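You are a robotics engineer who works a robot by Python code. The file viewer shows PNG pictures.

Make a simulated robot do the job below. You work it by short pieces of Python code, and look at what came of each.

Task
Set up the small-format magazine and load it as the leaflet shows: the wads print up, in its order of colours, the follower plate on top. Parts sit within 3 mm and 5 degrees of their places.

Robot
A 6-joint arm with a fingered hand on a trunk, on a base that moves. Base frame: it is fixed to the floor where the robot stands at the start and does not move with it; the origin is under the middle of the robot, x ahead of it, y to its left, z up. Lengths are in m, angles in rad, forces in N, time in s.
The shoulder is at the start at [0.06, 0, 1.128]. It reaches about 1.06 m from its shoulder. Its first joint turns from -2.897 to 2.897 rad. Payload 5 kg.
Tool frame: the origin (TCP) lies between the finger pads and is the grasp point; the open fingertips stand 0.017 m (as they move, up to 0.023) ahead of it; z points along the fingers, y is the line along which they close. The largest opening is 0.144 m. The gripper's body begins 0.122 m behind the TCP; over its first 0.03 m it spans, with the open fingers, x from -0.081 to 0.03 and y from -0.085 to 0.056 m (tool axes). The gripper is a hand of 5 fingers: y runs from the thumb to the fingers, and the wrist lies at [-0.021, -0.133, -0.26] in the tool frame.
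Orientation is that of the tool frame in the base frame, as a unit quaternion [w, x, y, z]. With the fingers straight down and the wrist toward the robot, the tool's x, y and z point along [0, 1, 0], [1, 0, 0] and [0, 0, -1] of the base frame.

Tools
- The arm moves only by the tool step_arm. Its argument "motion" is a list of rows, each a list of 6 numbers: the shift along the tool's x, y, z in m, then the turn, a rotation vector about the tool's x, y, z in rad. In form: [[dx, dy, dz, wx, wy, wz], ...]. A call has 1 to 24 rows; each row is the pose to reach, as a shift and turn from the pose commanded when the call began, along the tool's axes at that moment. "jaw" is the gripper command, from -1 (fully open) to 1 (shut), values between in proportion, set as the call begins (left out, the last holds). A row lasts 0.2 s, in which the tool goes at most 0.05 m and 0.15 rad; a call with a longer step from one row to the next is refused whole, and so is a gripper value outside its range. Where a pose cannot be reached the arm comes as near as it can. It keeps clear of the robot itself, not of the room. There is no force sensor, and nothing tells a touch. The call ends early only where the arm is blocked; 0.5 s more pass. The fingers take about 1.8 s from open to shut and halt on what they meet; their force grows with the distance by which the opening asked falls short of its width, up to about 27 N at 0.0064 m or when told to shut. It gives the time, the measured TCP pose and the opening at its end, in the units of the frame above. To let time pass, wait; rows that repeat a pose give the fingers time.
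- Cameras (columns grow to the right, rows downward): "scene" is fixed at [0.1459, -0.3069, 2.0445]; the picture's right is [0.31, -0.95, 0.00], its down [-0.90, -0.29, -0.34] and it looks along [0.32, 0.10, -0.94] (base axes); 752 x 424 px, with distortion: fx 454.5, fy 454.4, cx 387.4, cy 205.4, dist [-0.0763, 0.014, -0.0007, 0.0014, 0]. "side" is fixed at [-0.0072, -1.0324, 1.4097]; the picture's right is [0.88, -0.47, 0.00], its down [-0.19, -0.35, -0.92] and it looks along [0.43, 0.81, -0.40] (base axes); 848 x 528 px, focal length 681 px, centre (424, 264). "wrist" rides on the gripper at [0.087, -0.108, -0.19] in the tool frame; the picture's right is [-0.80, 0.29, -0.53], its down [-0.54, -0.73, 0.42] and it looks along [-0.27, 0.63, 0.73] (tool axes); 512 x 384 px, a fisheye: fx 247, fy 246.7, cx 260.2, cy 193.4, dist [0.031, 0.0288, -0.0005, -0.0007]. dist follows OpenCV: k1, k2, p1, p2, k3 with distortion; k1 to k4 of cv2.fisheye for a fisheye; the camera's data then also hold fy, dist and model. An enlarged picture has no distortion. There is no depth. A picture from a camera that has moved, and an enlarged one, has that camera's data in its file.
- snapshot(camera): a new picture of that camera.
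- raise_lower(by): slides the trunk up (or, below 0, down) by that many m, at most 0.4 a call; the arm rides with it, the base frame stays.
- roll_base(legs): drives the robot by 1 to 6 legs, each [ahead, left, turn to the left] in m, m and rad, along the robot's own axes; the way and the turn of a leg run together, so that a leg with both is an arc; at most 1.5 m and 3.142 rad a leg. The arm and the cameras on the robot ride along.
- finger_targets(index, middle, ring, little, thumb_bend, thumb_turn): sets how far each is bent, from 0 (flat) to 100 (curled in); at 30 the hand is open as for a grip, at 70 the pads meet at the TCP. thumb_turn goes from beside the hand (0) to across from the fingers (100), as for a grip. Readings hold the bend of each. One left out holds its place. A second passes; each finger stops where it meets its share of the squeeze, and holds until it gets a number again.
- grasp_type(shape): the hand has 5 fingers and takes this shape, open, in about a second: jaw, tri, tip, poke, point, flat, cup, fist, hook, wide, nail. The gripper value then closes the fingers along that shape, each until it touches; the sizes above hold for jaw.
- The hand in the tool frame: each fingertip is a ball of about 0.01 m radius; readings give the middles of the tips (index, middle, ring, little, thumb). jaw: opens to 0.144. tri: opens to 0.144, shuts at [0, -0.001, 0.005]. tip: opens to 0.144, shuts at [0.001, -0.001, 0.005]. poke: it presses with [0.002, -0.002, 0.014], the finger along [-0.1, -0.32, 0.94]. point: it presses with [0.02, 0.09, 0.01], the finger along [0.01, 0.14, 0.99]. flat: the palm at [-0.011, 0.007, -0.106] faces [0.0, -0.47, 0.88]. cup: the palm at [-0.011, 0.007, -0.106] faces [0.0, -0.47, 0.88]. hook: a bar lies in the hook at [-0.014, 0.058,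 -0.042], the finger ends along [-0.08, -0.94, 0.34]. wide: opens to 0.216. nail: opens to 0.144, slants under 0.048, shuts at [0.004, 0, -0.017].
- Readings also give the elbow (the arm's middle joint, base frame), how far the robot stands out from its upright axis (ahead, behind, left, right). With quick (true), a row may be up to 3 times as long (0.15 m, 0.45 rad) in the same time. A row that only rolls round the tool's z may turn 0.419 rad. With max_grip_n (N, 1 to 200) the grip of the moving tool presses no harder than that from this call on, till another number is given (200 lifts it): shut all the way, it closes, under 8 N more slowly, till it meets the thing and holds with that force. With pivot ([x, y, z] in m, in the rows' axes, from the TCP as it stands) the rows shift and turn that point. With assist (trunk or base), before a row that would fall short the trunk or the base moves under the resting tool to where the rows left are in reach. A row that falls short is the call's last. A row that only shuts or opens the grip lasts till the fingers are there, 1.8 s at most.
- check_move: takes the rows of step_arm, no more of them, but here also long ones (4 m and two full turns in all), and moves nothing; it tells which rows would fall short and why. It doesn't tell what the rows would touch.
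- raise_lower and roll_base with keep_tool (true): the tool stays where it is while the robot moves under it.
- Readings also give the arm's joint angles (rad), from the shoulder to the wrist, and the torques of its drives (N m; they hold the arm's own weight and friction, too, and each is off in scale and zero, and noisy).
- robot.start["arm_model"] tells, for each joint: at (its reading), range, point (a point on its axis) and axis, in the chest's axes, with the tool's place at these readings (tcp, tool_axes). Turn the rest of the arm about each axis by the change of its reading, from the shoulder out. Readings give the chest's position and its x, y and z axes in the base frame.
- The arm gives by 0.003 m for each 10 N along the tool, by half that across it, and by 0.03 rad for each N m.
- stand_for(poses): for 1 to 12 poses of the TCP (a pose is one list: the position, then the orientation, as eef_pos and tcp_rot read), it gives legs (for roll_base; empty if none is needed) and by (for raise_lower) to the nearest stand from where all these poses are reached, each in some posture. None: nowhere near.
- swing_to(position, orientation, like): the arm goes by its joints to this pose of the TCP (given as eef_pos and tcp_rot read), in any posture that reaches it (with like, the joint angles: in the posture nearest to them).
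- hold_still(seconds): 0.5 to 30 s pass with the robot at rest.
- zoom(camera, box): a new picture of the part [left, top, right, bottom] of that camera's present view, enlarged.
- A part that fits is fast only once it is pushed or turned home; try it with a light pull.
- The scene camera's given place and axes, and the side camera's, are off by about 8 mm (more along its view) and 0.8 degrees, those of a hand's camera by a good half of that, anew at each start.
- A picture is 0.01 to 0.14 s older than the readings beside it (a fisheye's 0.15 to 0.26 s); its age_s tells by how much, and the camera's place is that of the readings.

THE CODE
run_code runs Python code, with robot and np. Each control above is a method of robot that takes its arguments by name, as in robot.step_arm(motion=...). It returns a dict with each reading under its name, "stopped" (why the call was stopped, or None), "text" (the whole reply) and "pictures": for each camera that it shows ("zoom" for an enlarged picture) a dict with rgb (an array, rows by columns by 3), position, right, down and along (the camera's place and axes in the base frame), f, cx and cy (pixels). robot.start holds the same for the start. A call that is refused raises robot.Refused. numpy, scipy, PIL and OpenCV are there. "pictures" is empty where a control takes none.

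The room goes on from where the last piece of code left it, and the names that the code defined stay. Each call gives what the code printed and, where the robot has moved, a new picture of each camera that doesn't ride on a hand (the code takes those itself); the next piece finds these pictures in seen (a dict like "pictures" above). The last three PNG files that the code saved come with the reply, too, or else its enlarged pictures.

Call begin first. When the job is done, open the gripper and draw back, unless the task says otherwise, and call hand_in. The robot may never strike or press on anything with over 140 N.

Request:
begin()

```text
The code runs in /workdir/runs/start0.
clock: 0.0
eef_pos: [-0.0047, -0.4621, 1.214]
tcp_rot: [0.001, 0.707, 0.707, 0.001]
opening: 0.1439
shape: jaw
bend: [30.0, 30.0, 30.0, 30.0, 30.0, 97.0]
fingertips: [[0.0091, 0.0811, 0.0052], [-0.016, 0.0819, 0.0059], [-0.0395, 0.0835, -0.0011], [-0.0608, 0.0796, -0.0261], [-0.0006, -0.0835, 0.0035]]
joint angles: [1.958, 0.201, 0.0, 1.449, -0.148, 2.154, -2.679]
joint torques: [-0.43, -23.04, -0.94, -12.52, 3.17, 1.64, 0.32]
elbow: [0.0191, -0.1008, 1.4641]
trunk travel left (down, up): [-0.537, 0.053]
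robot x, y, heading: [-0.0011, -0.0, 0.002]
stands out: [0.319, 0.319, 0.319, 0.551]
chest position: [-0.0008, -0.0003, 1.1278]
chest axes: [[1.0, 0.0, 0.0008], [0.0, 1.0, 0.0009], [-0.0008, -0.0009, 1.0]]
at 0 s; pictures: scene, side
```

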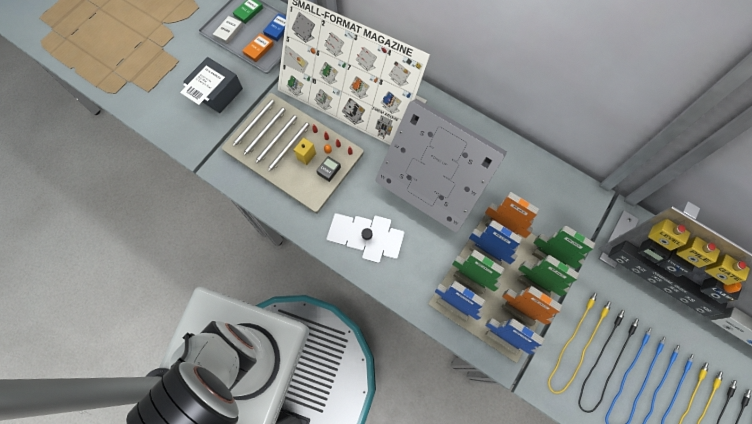

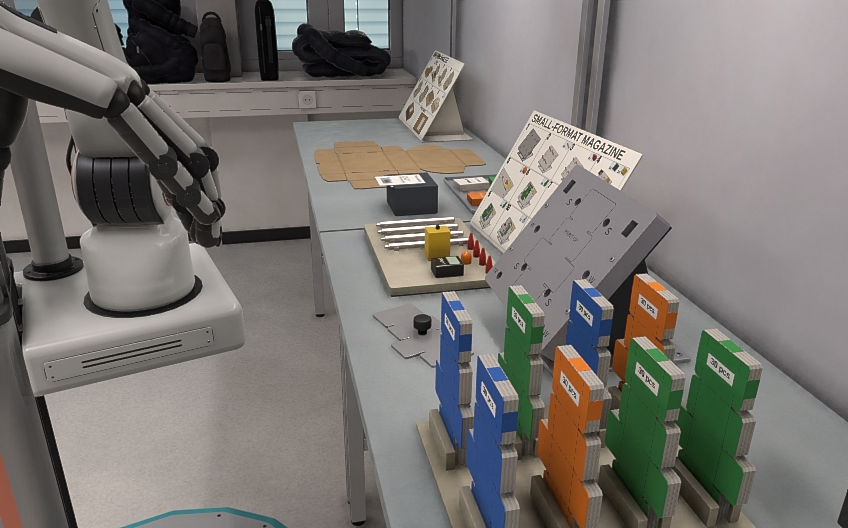

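```python
import pprint
print(robot.start.keys())
pprint.pprint(robot.start['arm_model'])
for k,v in robot.start['pictures'].items():
    print(k,{a:(b if a!='rgb' else b.shape) for a,b in v.items()})
r=robot.zoom(camera='scene',box=[270,0,440,145])
print({a:(b if a!='rgb' else b.shape) for a,b in r['pictures']['zoom'].items()})
r=robot.zoom(camera='scene',box=[215,85,375,220])
r=robot.zoom(camera='scene',box=[365,90,520,240])
```

```text
dict_keys(['stopped', 'text', 'clock', 'eef_pos', 'tcp_rot', 'opening', 'shape', 'bend', 'fingertips', 'joint angles', 'joint torques', 'elbow', 'trunk travel left (down, up)', 'robot x, y, heading', 'stands out', 'chest position', 'chest axes', 'pictures', 'arm_model'])
{'at': [1.95826, 0.20001, 0.0, 1.4495, -0.14835, 2.15443, -2.67978],
 'axis': [[-0.0008, -0.0009, -1.0],
          [0.9259, -0.3778, -0.0004],
          [0.0, 0.0, 0.0],
          [0.9259, -0.3778, -0.0004],
          [-0.3767, -0.9231, -0.0775],
          [0.6082, -0.7761, -0.1667],
          [0.6013, -0.0016, -0.799]],
 'point': [[0.0607, 0.0008, -0.1714],
           [0.0609, 0.001, 0.0002],
           [0.053, -0.0184, 0.1042],
           [0.0201, -0.0993, 0.3392],
           [-0.0305, -0.2233, 0.3681],
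           [-0.1356, -0.4808, 0.3464],
           [-0.0935, -0.481, 0.2905]],
 'range': [[-2.86234, 2.86234],
           [-1.46608, 2.05949],
           [0.0, 0.0],
           [0.03491, 2.56563],
           [-2.86234, 2.86234],
           [-2.86234, 2.86234],
           [-3.00197, 3.00197]],
 'slides': [False, False, False, False, False, False, False],
 'tcp': [-0.0024, -0.46, 0.0861],
 'tool_axes': [[0.001, 1.0, -0.0013],
               [1.0, -0.001, -0.0007],
               [-0.0007, -0.0013, -1.0]]}
scene {'position': array([ 0.1459, -0.3069,  2.0445]), 'right': array([ 0.3052, -0.9523,  0.    ]), 'down': array([-0.8956, -0.287 , -0.3399]), 'along': array([ 0.3237,  0.1037, -0.9405]), 'f': 454.5, 'cx': 387.4, 'cy': 205.4, 'fy': 454.4, 'dist': array([-0.0763,  0.014 , -0.0007,  0.0014,  0.    ]), 'model': 'radial', 'age_s': 0.014, 'rgb': (424, 752, 3)}
wrist {'position': array([-0.1133, -0.3749,  1.4028]), 'right': array([ 0.2819, -0.7975,  0.5334]), 'down': array([-0.7259, -0.5408, -0.4249]), 'along': array([ 0.6274, -0.2674, -0.7314]), 'f': 247.0, 'cx': 260.2, 'cy': 193.4, 'fy': 246.7, 'dist': array([ 0.031 ,  0.0288, -0.0005, -0.0007]), 'model': 'fisheye', 'age_s': 0.22, 'rgb': (384, 512, 3)}
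side {'position': array([-0.0072, -1.0324,  1.4097]), 'right': array([ 0.88  , -0.4749,  0.    ]), 'down': array([-0.1907, -0.3534, -0.9158]), 'along': array([ 0.435 ,  0.806 , -0.4016]), 'f': 681.1, 'cx': 424.0, 'cy': 264.0, 'age_s': 0.022, 'rgb': (528, 848, 3)}
{'position': array([ 0.1459, -0.3069,  2.0445]), 'right': array([ 0.3052, -0.9523,  0.    ]), 'down': array([-0.8956, -0.287 , -0.3399]), 'along': array([ 0.3237,  0.1037, -0.9405]), 'f': 1281.6, 'cx': 470.0, 'cy': 591.1, 'age_s': 0.014, 'rgb': (421, 752, 3)}
at 0 s; pictures: 002_zoom.png, 003_zoom.png, 004_zoom.png
```

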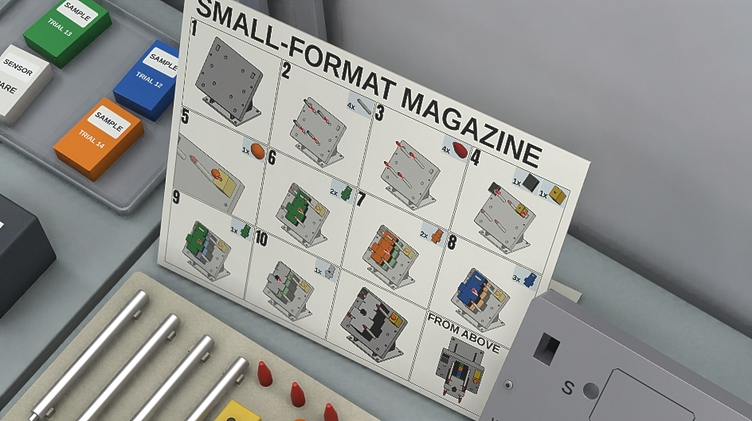

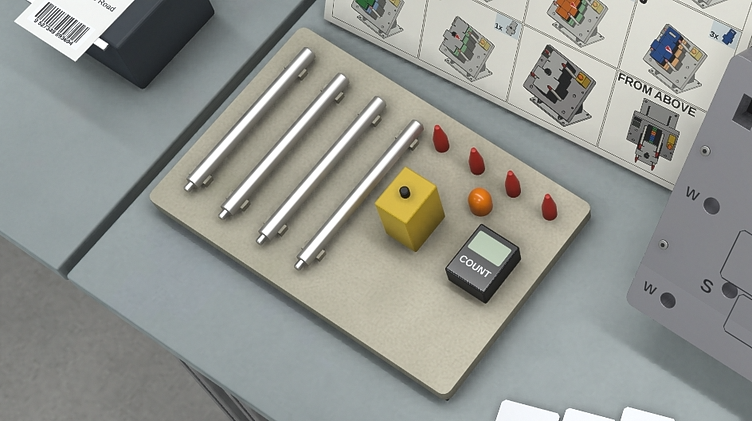

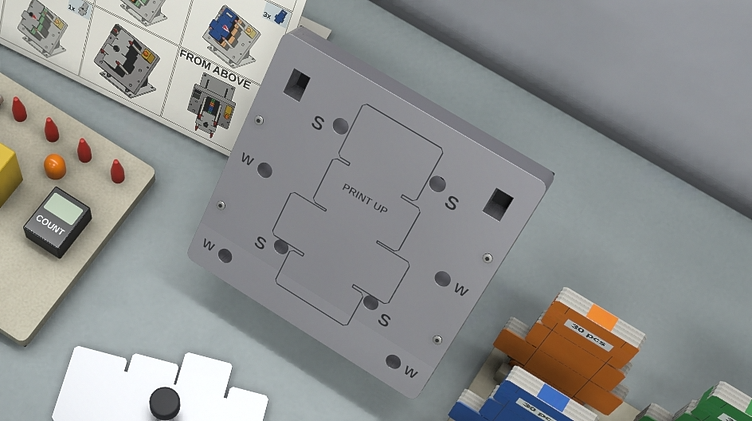

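```python
from PIL import Image
def Z(cam,box,name=None,scale=1):
    r=robot.zoom(camera=cam,box=box)
    p=r['pictures']['zoom']
    if name:
        im=Image.fromarray(p['rgb'])
        if scale!=1: im=im.resize((int(im.width*scale),int(im.height*scale)),Image.LANCZOS)
        im.save(name)
    return p
p=Z('scene',[275,5,365,75],'a.png',2)
p=Z('scene',[340,30,430,100],'b.png',2)
p=Z('scene',[270,55,360,125],'c.png',2)
```

```text
at 0 s; pictures: a.png, b.png, c.png
```

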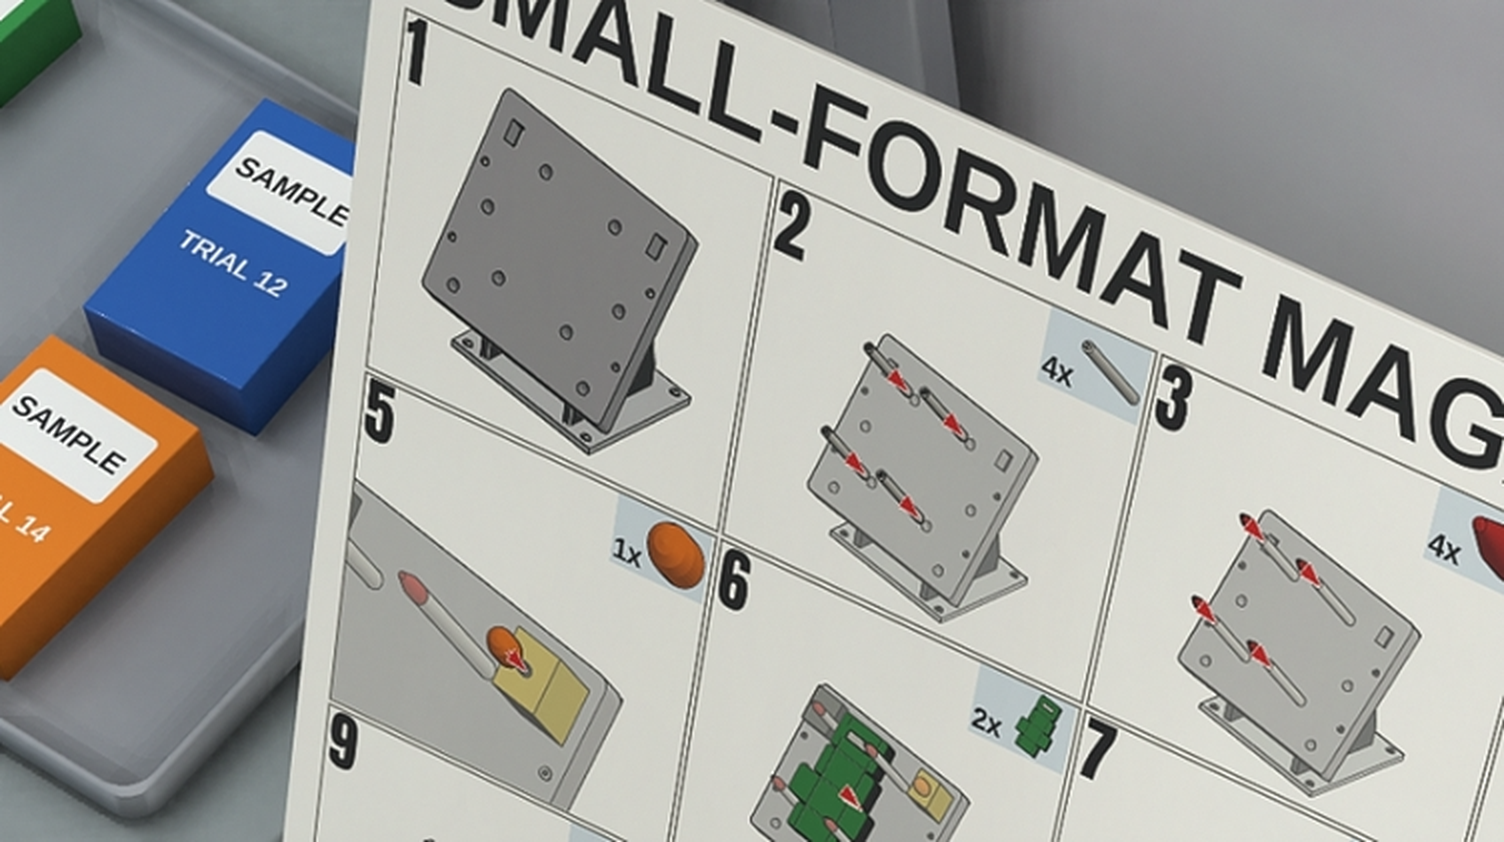

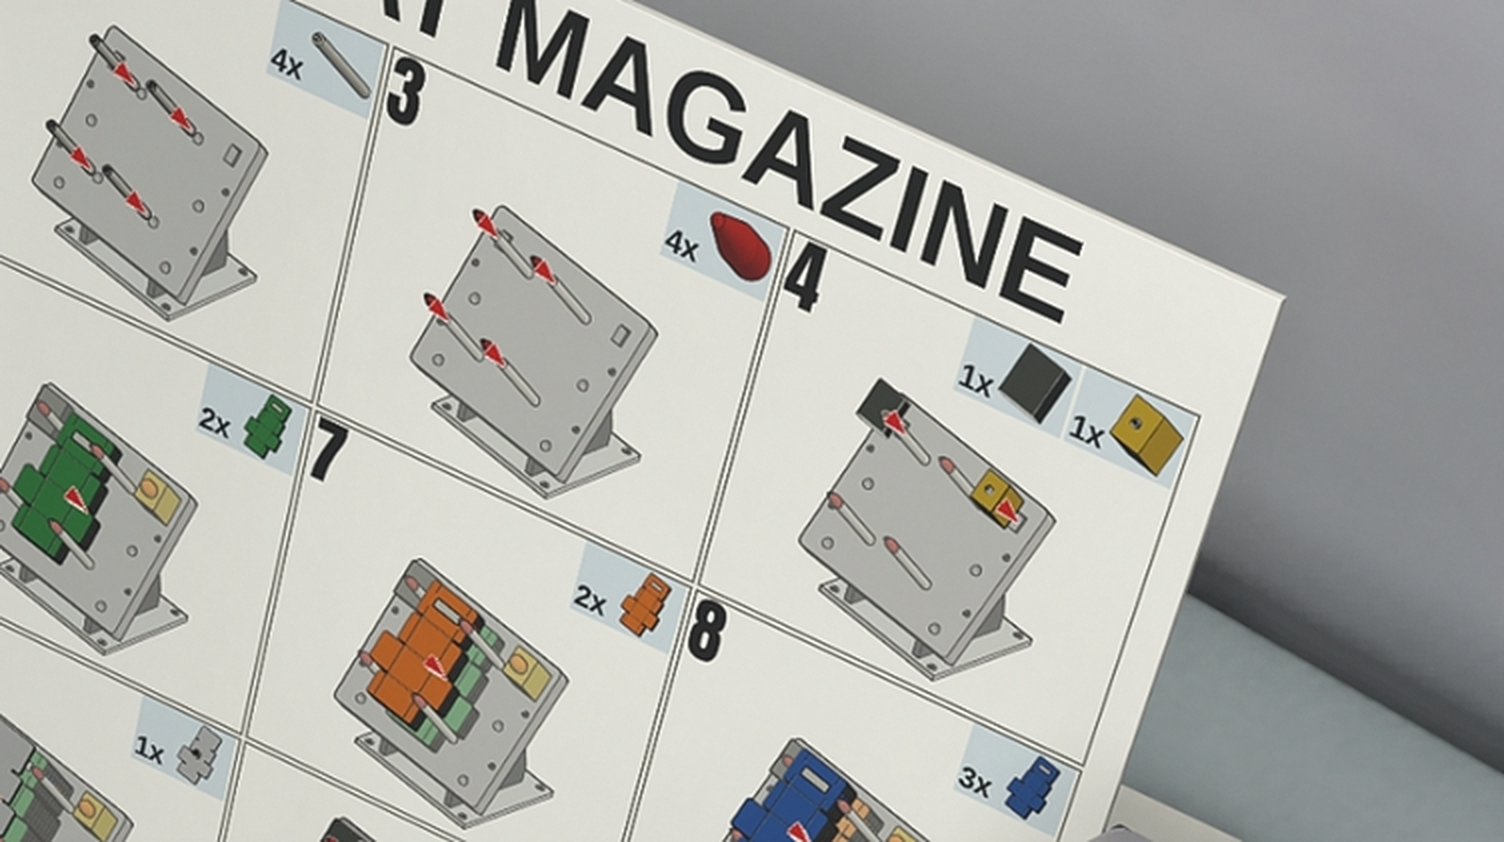

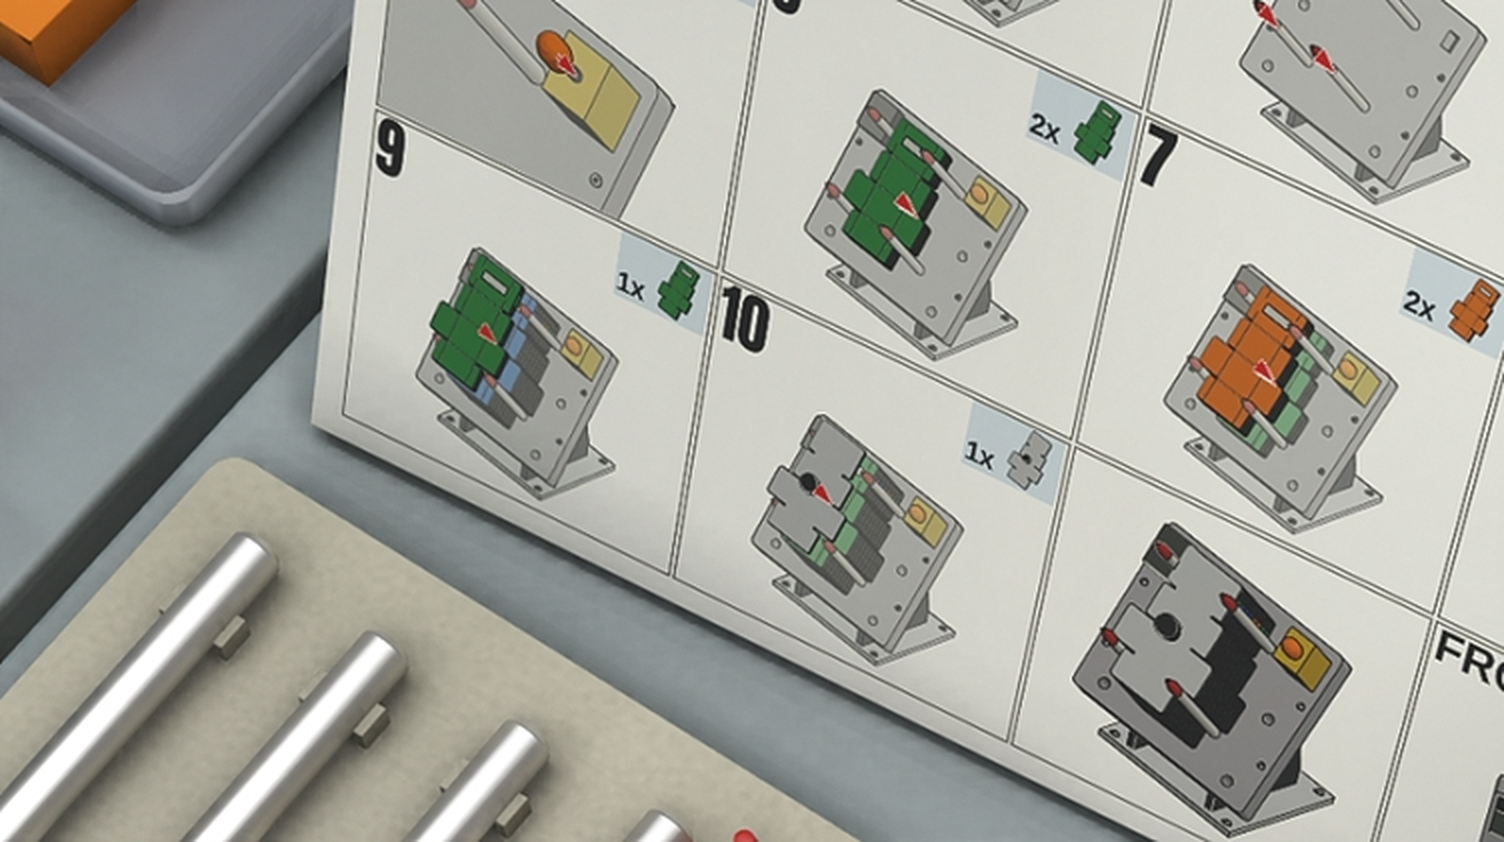

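```python
p=Z('scene',[335,80,425,150],'a.png',2)
p=Z('scene',[420,180,610,370],'b.png',2)
p=Z('side',[370,200,530,310],'c.png',2)
```

```text
at 0 s; pictures: a.png, b.png, c.png
```

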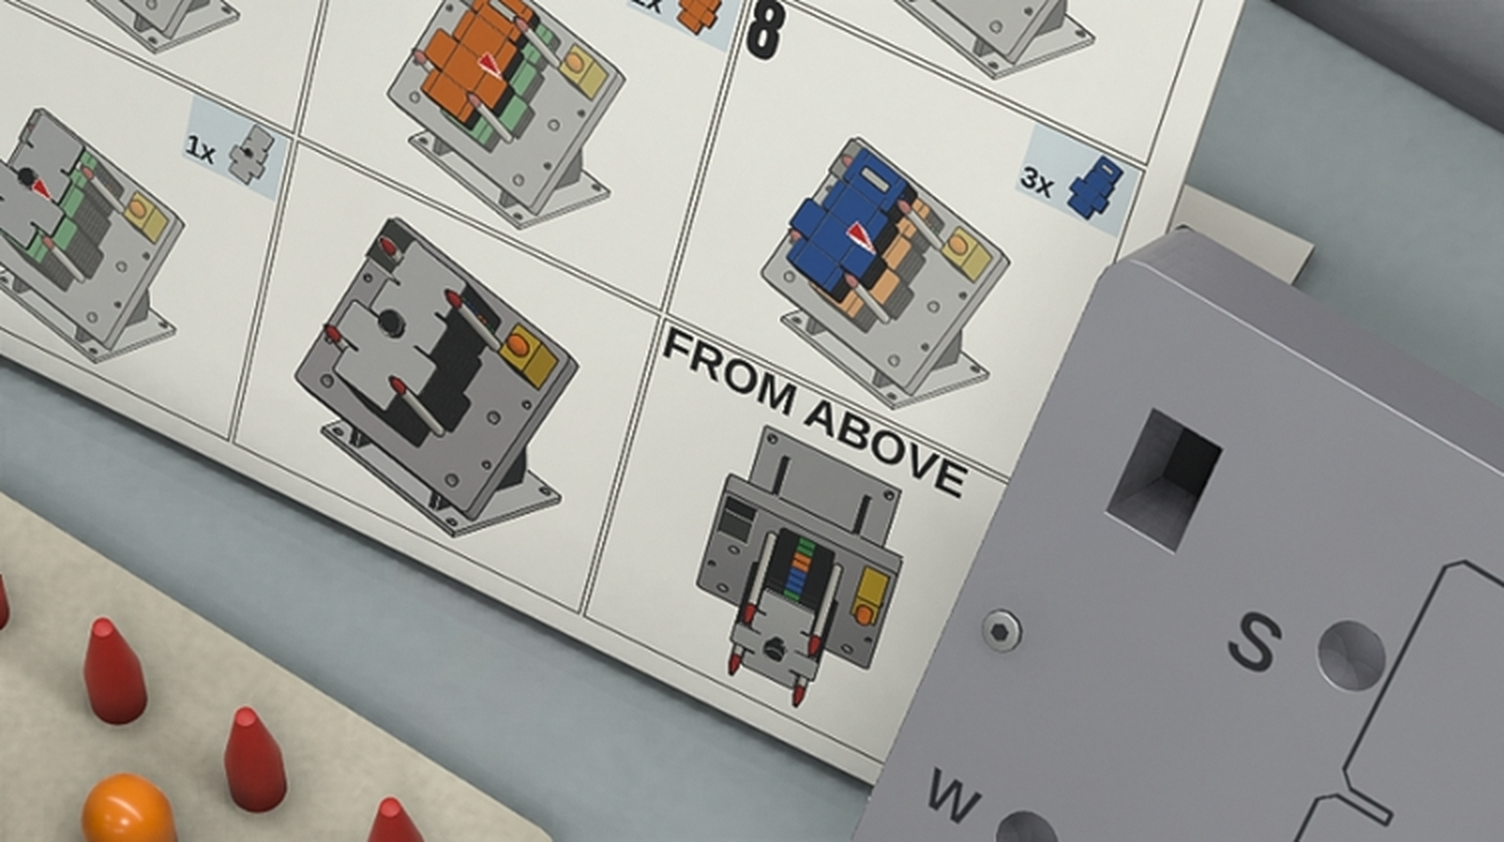

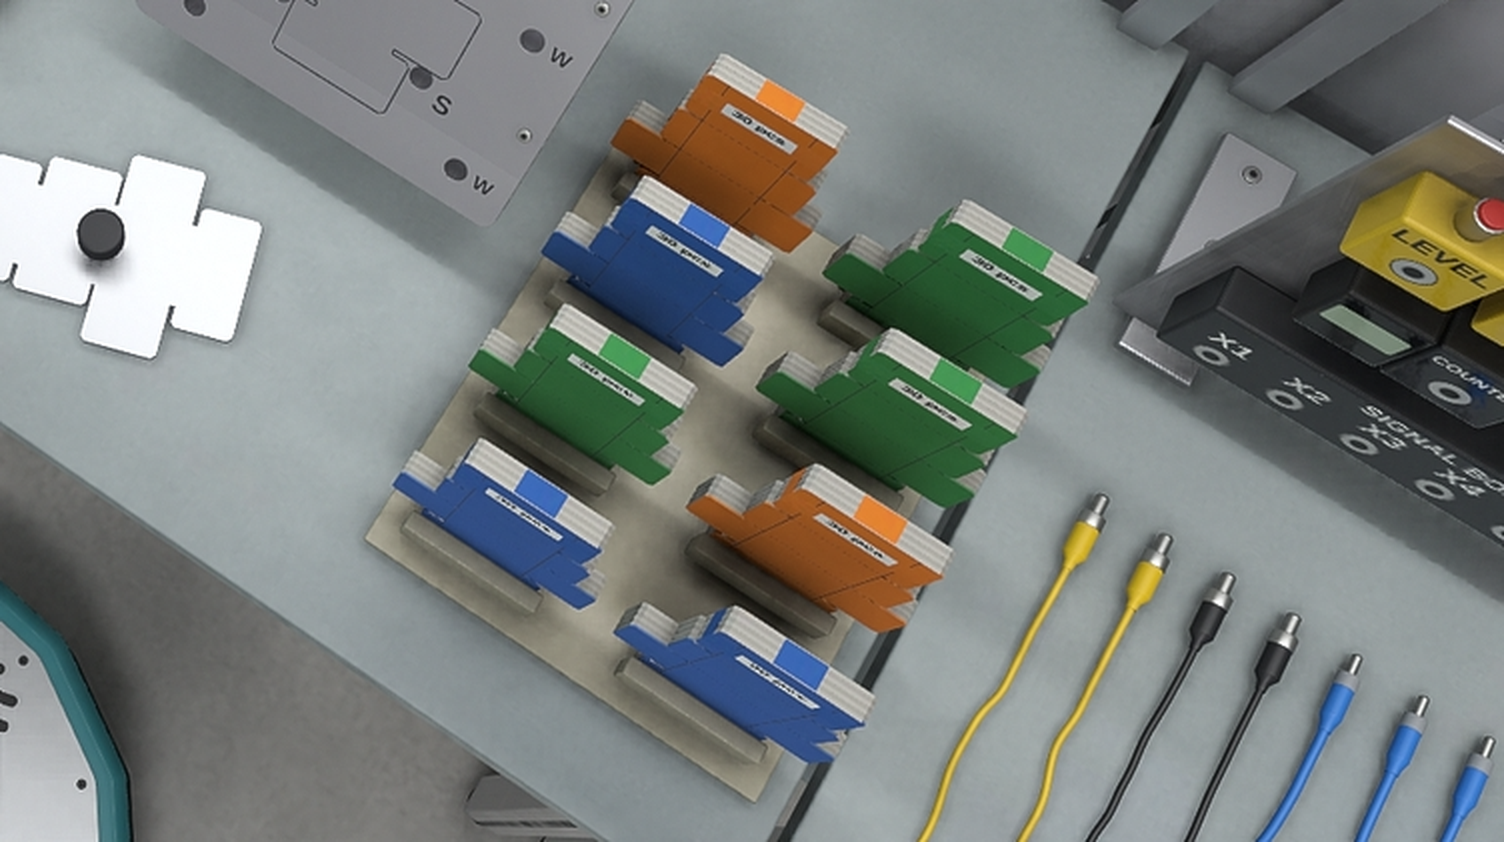

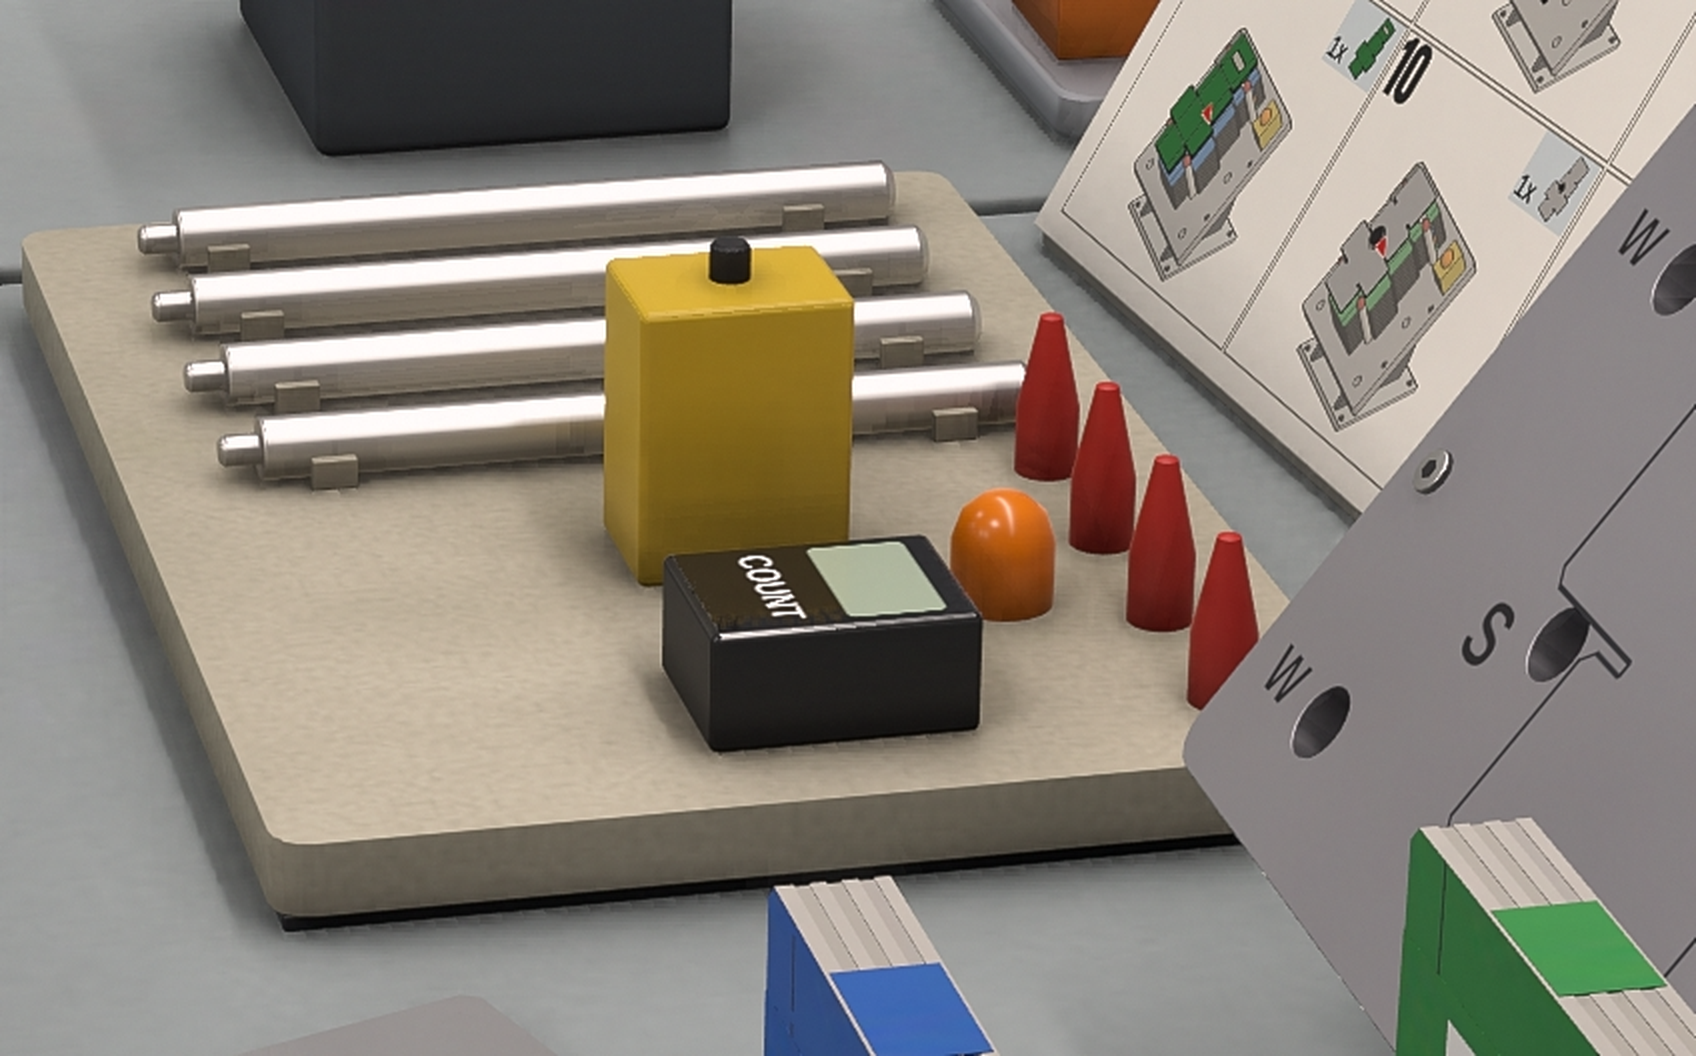

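```python
p=Z('side',[400,260,800,528],'a.png',2)
p=Z('side',[470,150,700,380],'b.png',2)
p=Z('scene',[315,195,420,275],'c.png',2)
```

```text
at 0 s; pictures: a.png, b.png, c.png
```

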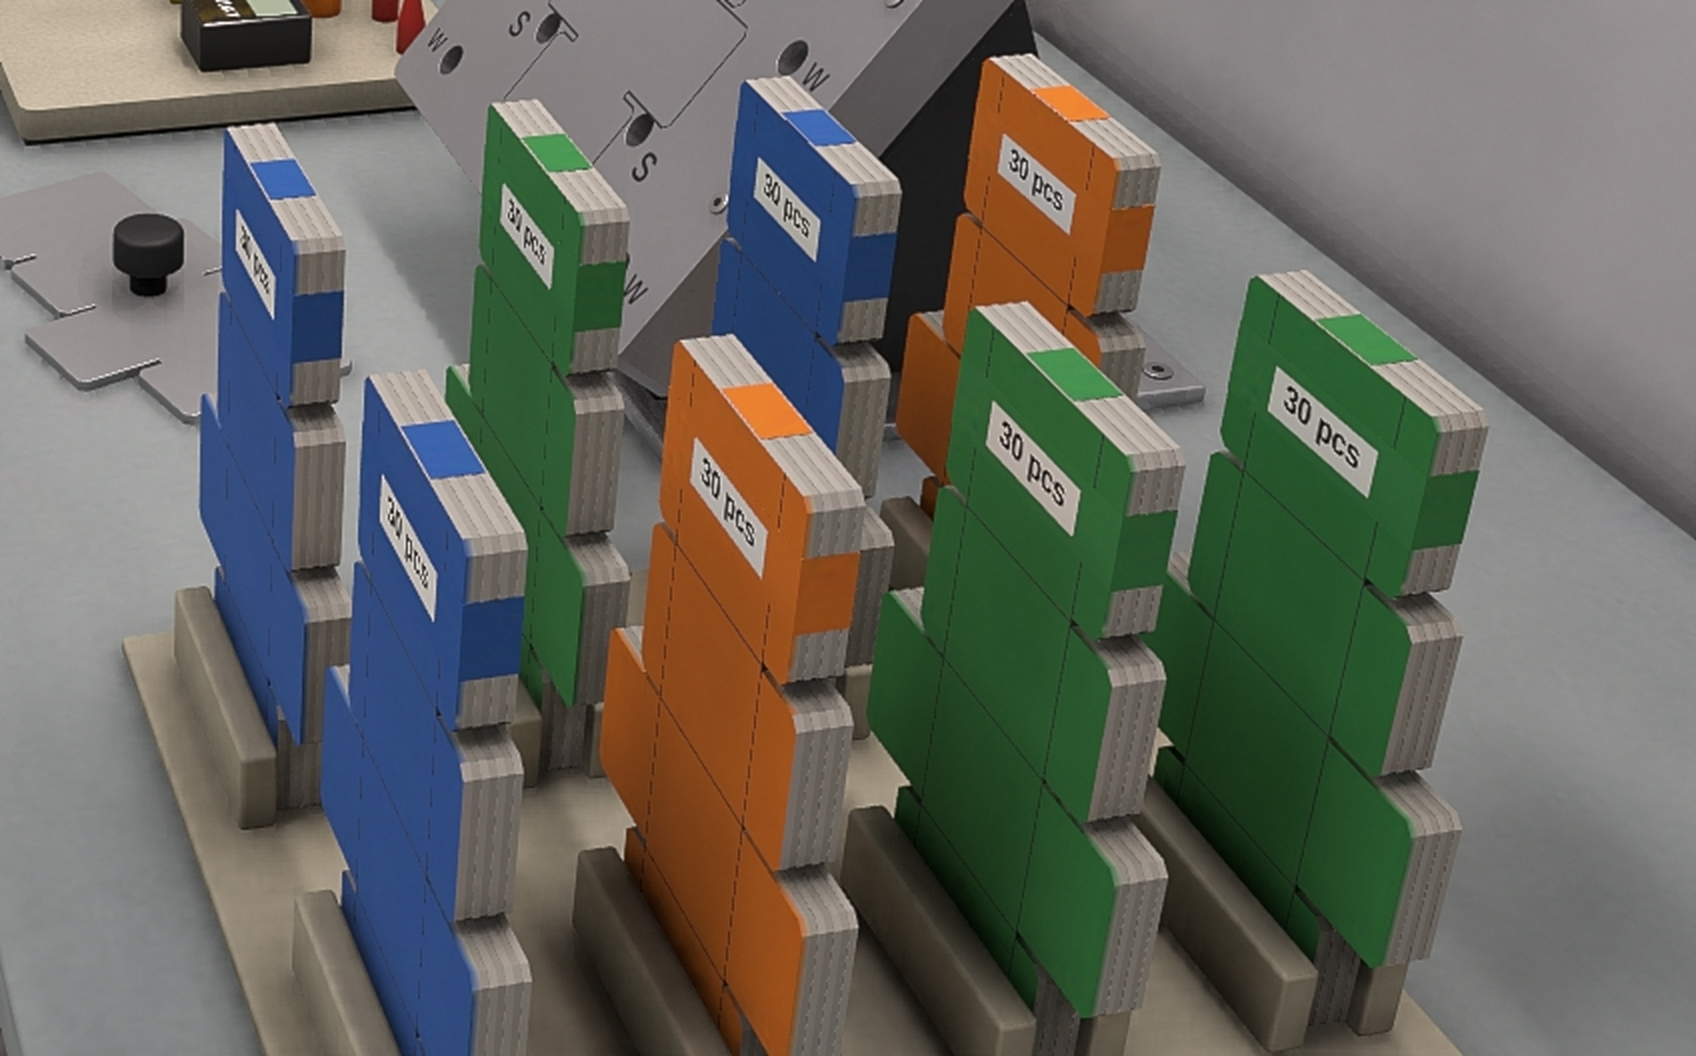

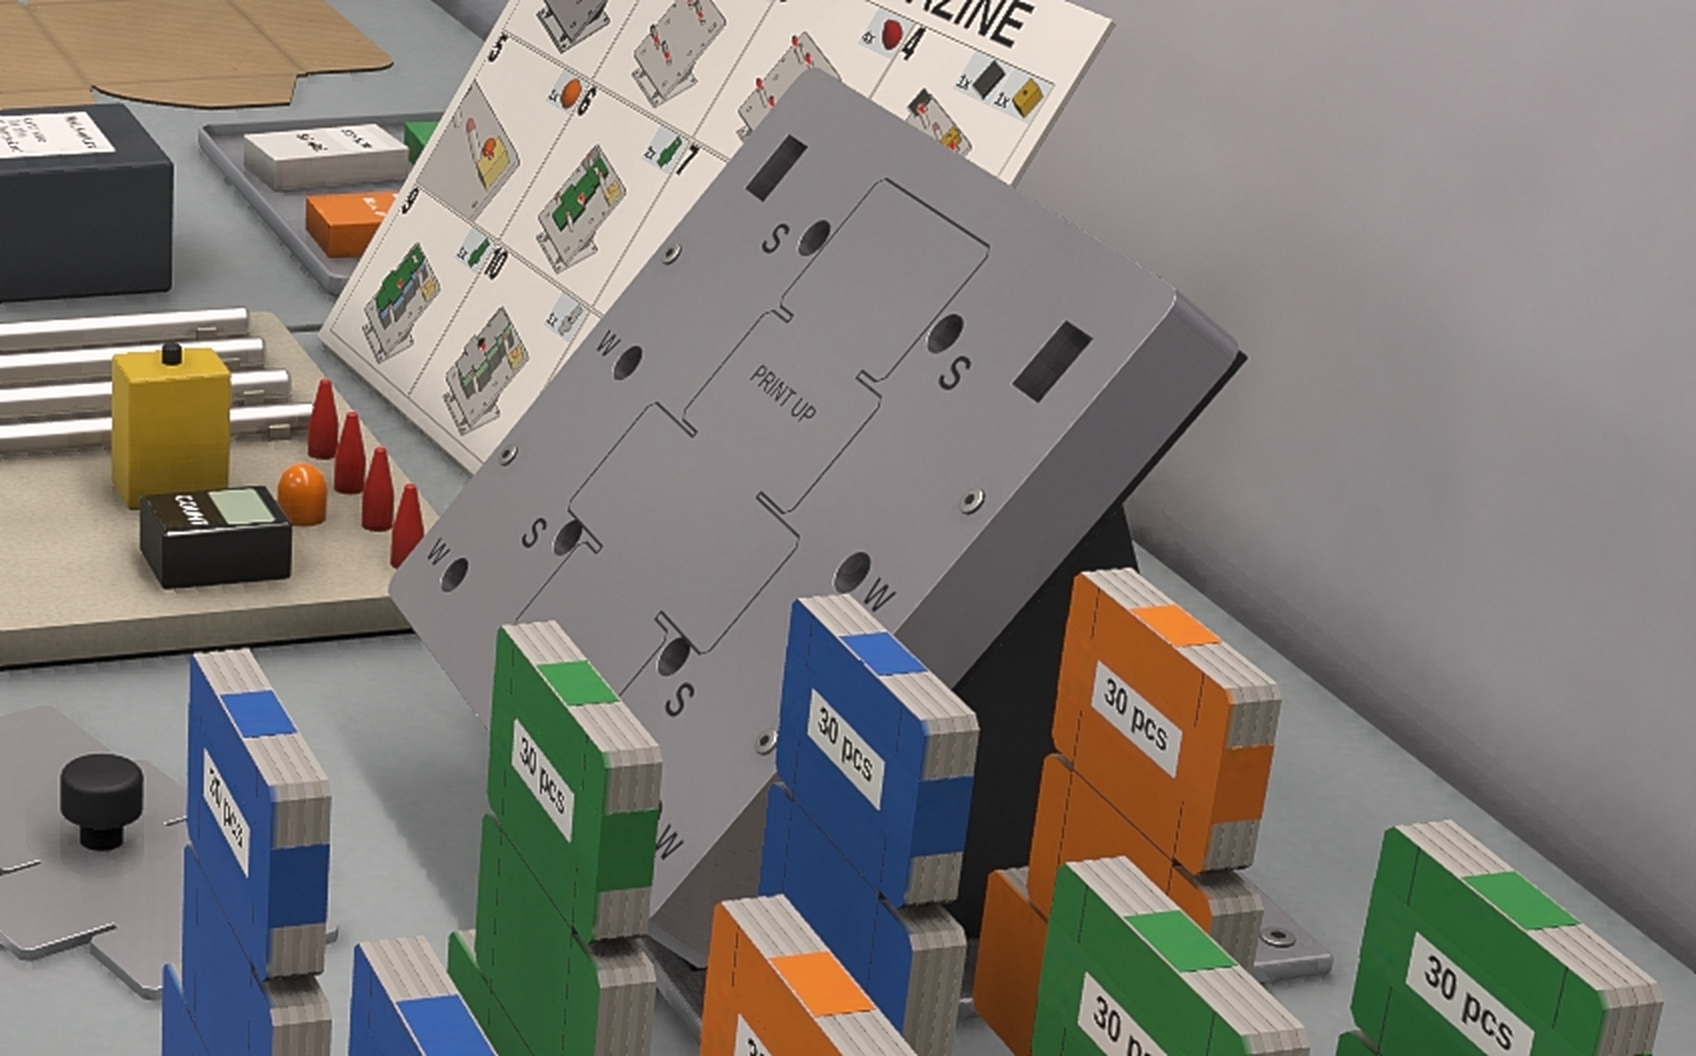

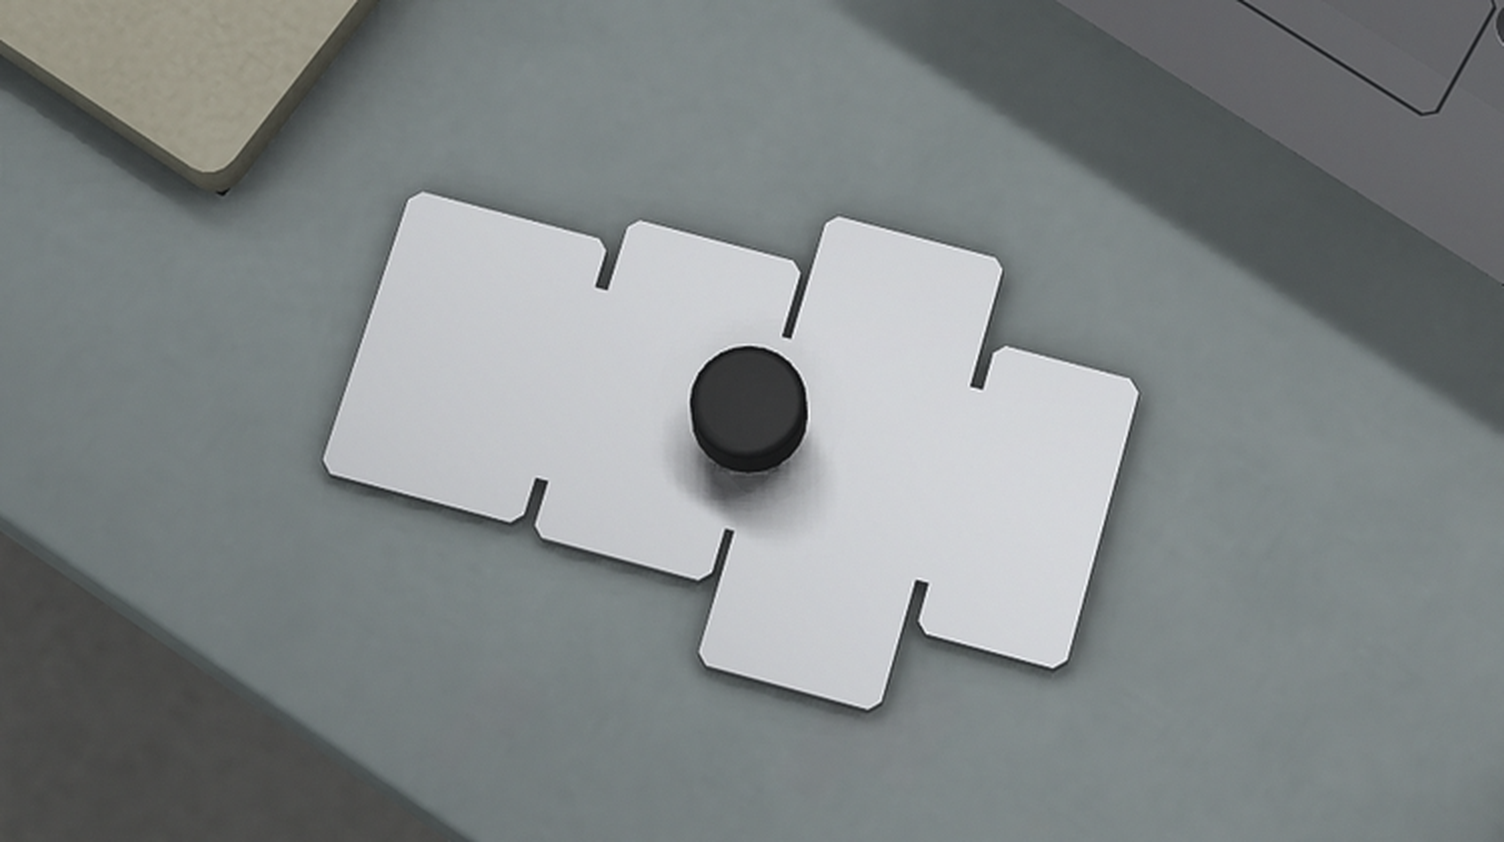

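```python
import time, cv2, pickle
from PIL import ImageDraw
from scipy.spatial.transform import Rotation as Rot
from scipy.optimize import least_squares
np.set_printoptions(precision=4,suppress=True,linewidth=160)
def nrm(v): v=np.array(v,float); return v/np.linalg.norm(v)
def camR(p):
    M=np.array([p['right'],p['down'],p['along']]).T
    U,S,Vt=np.linalg.svd(M); return U@Vt
def proj(p,X):
    X=np.atleast_2d(np.array(X,float)); c=(X-p['position'])@camR(p)
    fy=p.get('fy',p['f'])
    K=np.array([[p['f'],0,p['cx']],[0,fy,p['cy']],[0,0,1.]])
    m=p.get('model')
    if m=='fisheye':
        r=np.hypot(c[:,0],c[:,1]); th=np.arctan2(r,c[:,2]); k=p['dist']
        td=th*(1+k[0]*th**2+k[1]*th**4+k[2]*th**6+k[3]*th**8)
        return np.c_[p['f']*td*c[:,0]/r+p['cx'],fy*td*c[:,1]/r+p['cy']]
    if m=='radial':
        return cv2.projectPoints(c,np.zeros(3),np.zeros(3),K,np.array(p['dist']))[0].reshape(-1,2)
    return np.c_[p['f']*c[:,0]/c[:,2]+p['cx'],fy*c[:,1]/c[:,2]+p['cy']]
def ray(p,uv):
    fy=p.get('fy',p['f']); m=p.get('model')
    x=(uv[0]-p['cx'])/p['f']; y=(uv[1]-p['cy'])/fy
    if m=='fisheye':
        td=np.hypot(x,y); th=td; k=p['dist']
        for _ in range(30):
            f=th*(1+k[0]*th**2+k[1]*th**4+k[2]*th**6+k[3]*th**8)-td
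            th-=f/(1+3*k[0]*th**2+5*k[1]*th**4+7*k[2]*th**6+9*k[3]*th**8)
        d=np.array([np.sin(th)*x/td,np.sin(th)*y/td,np.cos(th)])
    elif m=='radial':
        K=np.array([[p['f'],0,p['cx']],[0,fy,p['cy']],[0,0,1.]])
        u=cv2.undistortPoints(np.array([[uv]],float),K,np.array(p['dist']))[0,0]; d=np.array([u[0],u[1],1])
    else: d=np.array([x,y,1.])
    return np.array(p['position']),nrm(camR(p)@d)
def tri(rays):
    A=np.zeros((3,3));b=np.zeros(3)
    for o,d in rays:
        M=np.eye(3)-np.outer(d,d);A+=M;b+=M@o
    X=np.linalg.solve(A,b)
    return X,[np.linalg.norm(np.cross(X-o,d)) for o,d in rays]
def onplane(r,P,n):
    o,d=r; return o+d*np.dot(np.array(P)-o,n)/np.dot(d,n)
def meta(p): return {a:b for a,b in p.items() if a!='rgb'}
P0={}
P0['sc_mag']=Z('scene',[365,90,520,240],'a.png',2)
P0['si_mag']=Z('side',[470,150,700,380])
P0['sc_tray']=Z('scene',[215,85,375,220],'b.png',2)
P0['si_tray']=Z('side',[370,200,530,310])
P0['sc_wad']=Z('scene',[420,180,610,370])
P0['si_wad']=Z('side',[400,260,800,528])
P0['sc_fol']=Z('scene',[315,195,420,275])
P0['si_fol']=Z('side',[360,280,480,380],'c.png',2)
for k in P0: print(k,meta(P0[k]))
```

```text
sc_mag {'position': array([ 0.1459, -0.3069,  2.0445]), 'right': array([ 0.3052, -0.9523,  0.    ]), 'down': array([-0.8956, -0.287 , -0.3399]), 'along': array([ 0.3237,  0.1037, -0.9405]), 'f': 1262.6, 'cx': 221.3, 'cy': 323.6, 'age_s': 0.014}
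si_mag {'position': array([-0.0072, -1.0324,  1.4097]), 'right': array([ 0.88  , -0.4749,  0.    ]), 'down': array([-0.1907, -0.3534, -0.9158]), 'along': array([ 0.435 ,  0.806 , -0.4016]), 'f': 1563.6, 'cx': 54.4, 'cy': 261.7, 'age_s': 0.022}
sc_tray {'position': array([ 0.1459, -0.3069,  2.0445]), 'right': array([ 0.3052, -0.9523,  0.    ]), 'down': array([-0.8956, -0.287 , -0.3399]), 'along': array([ 0.3237,  0.1037, -0.9405]), 'f': 1392.4, 'cx': 663.7, 'cy': 375.0, 'age_s': 0.014}
si_tray {'position': array([-0.0072, -1.0324,  1.4097]), 'right': array([ 0.88  , -0.4749,  0.    ]), 'down': array([-0.1907, -0.3534, -0.9158]), 'along': array([ 0.435 ,  0.806 , -0.4016]), 'f': 3269.3, 'cx': 299.2, 'cy': 307.2, 'age_s': 0.022}
sc_wad {'position': array([ 0.1459, -0.3069,  2.0445]), 'right': array([ 0.3052, -0.9523,  0.    ]), 'down': array([-0.8956, -0.287 , -0.3399]), 'along': array([ 0.3237,  0.1037, -0.9405]), 'f': 980.3, 'cx': 94.3, 'cy': 55.3, 'age_s': 0.014}
si_wad {'position': array([-0.0072, -1.0324,  1.4097]), 'right': array([ 0.88  , -0.4749,  0.    ]), 'down': array([-0.1907, -0.3534, -0.9158]), 'along': array([ 0.435 ,  0.806 , -0.4016]), 'f': 1341.9, 'cx': 77.3, 'cy': 7.9, 'age_s': 0.022}
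sc_fol {'position': array([ 0.1459, -0.3069,  2.0445]), 'right': array([ 0.3052, -0.9523,  0.    ]), 'down': array([-0.8956, -0.287 , -0.3399]), 'along': array([ 0.3237,  0.1037, -0.9405]), 'f': 2378.3, 'cx': 480.8, 'cy': 54.5, 'age_s': 0.014}
si_fol {'position': array([-0.0072, -1.0324,  1.4097]), 'right': array([ 0.88  , -0.4749,  0.    ]), 'down': array([-0.1907, -0.3534, -0.9158]), 'along': array([ 0.435 ,  0.806 , -0.4016]), 'f': 3596.2, 'cx': 445.1, 'cy': -84.5, 'age_s': 0.022}
at 0 s; pictures: a.png, b.png, c.png
```

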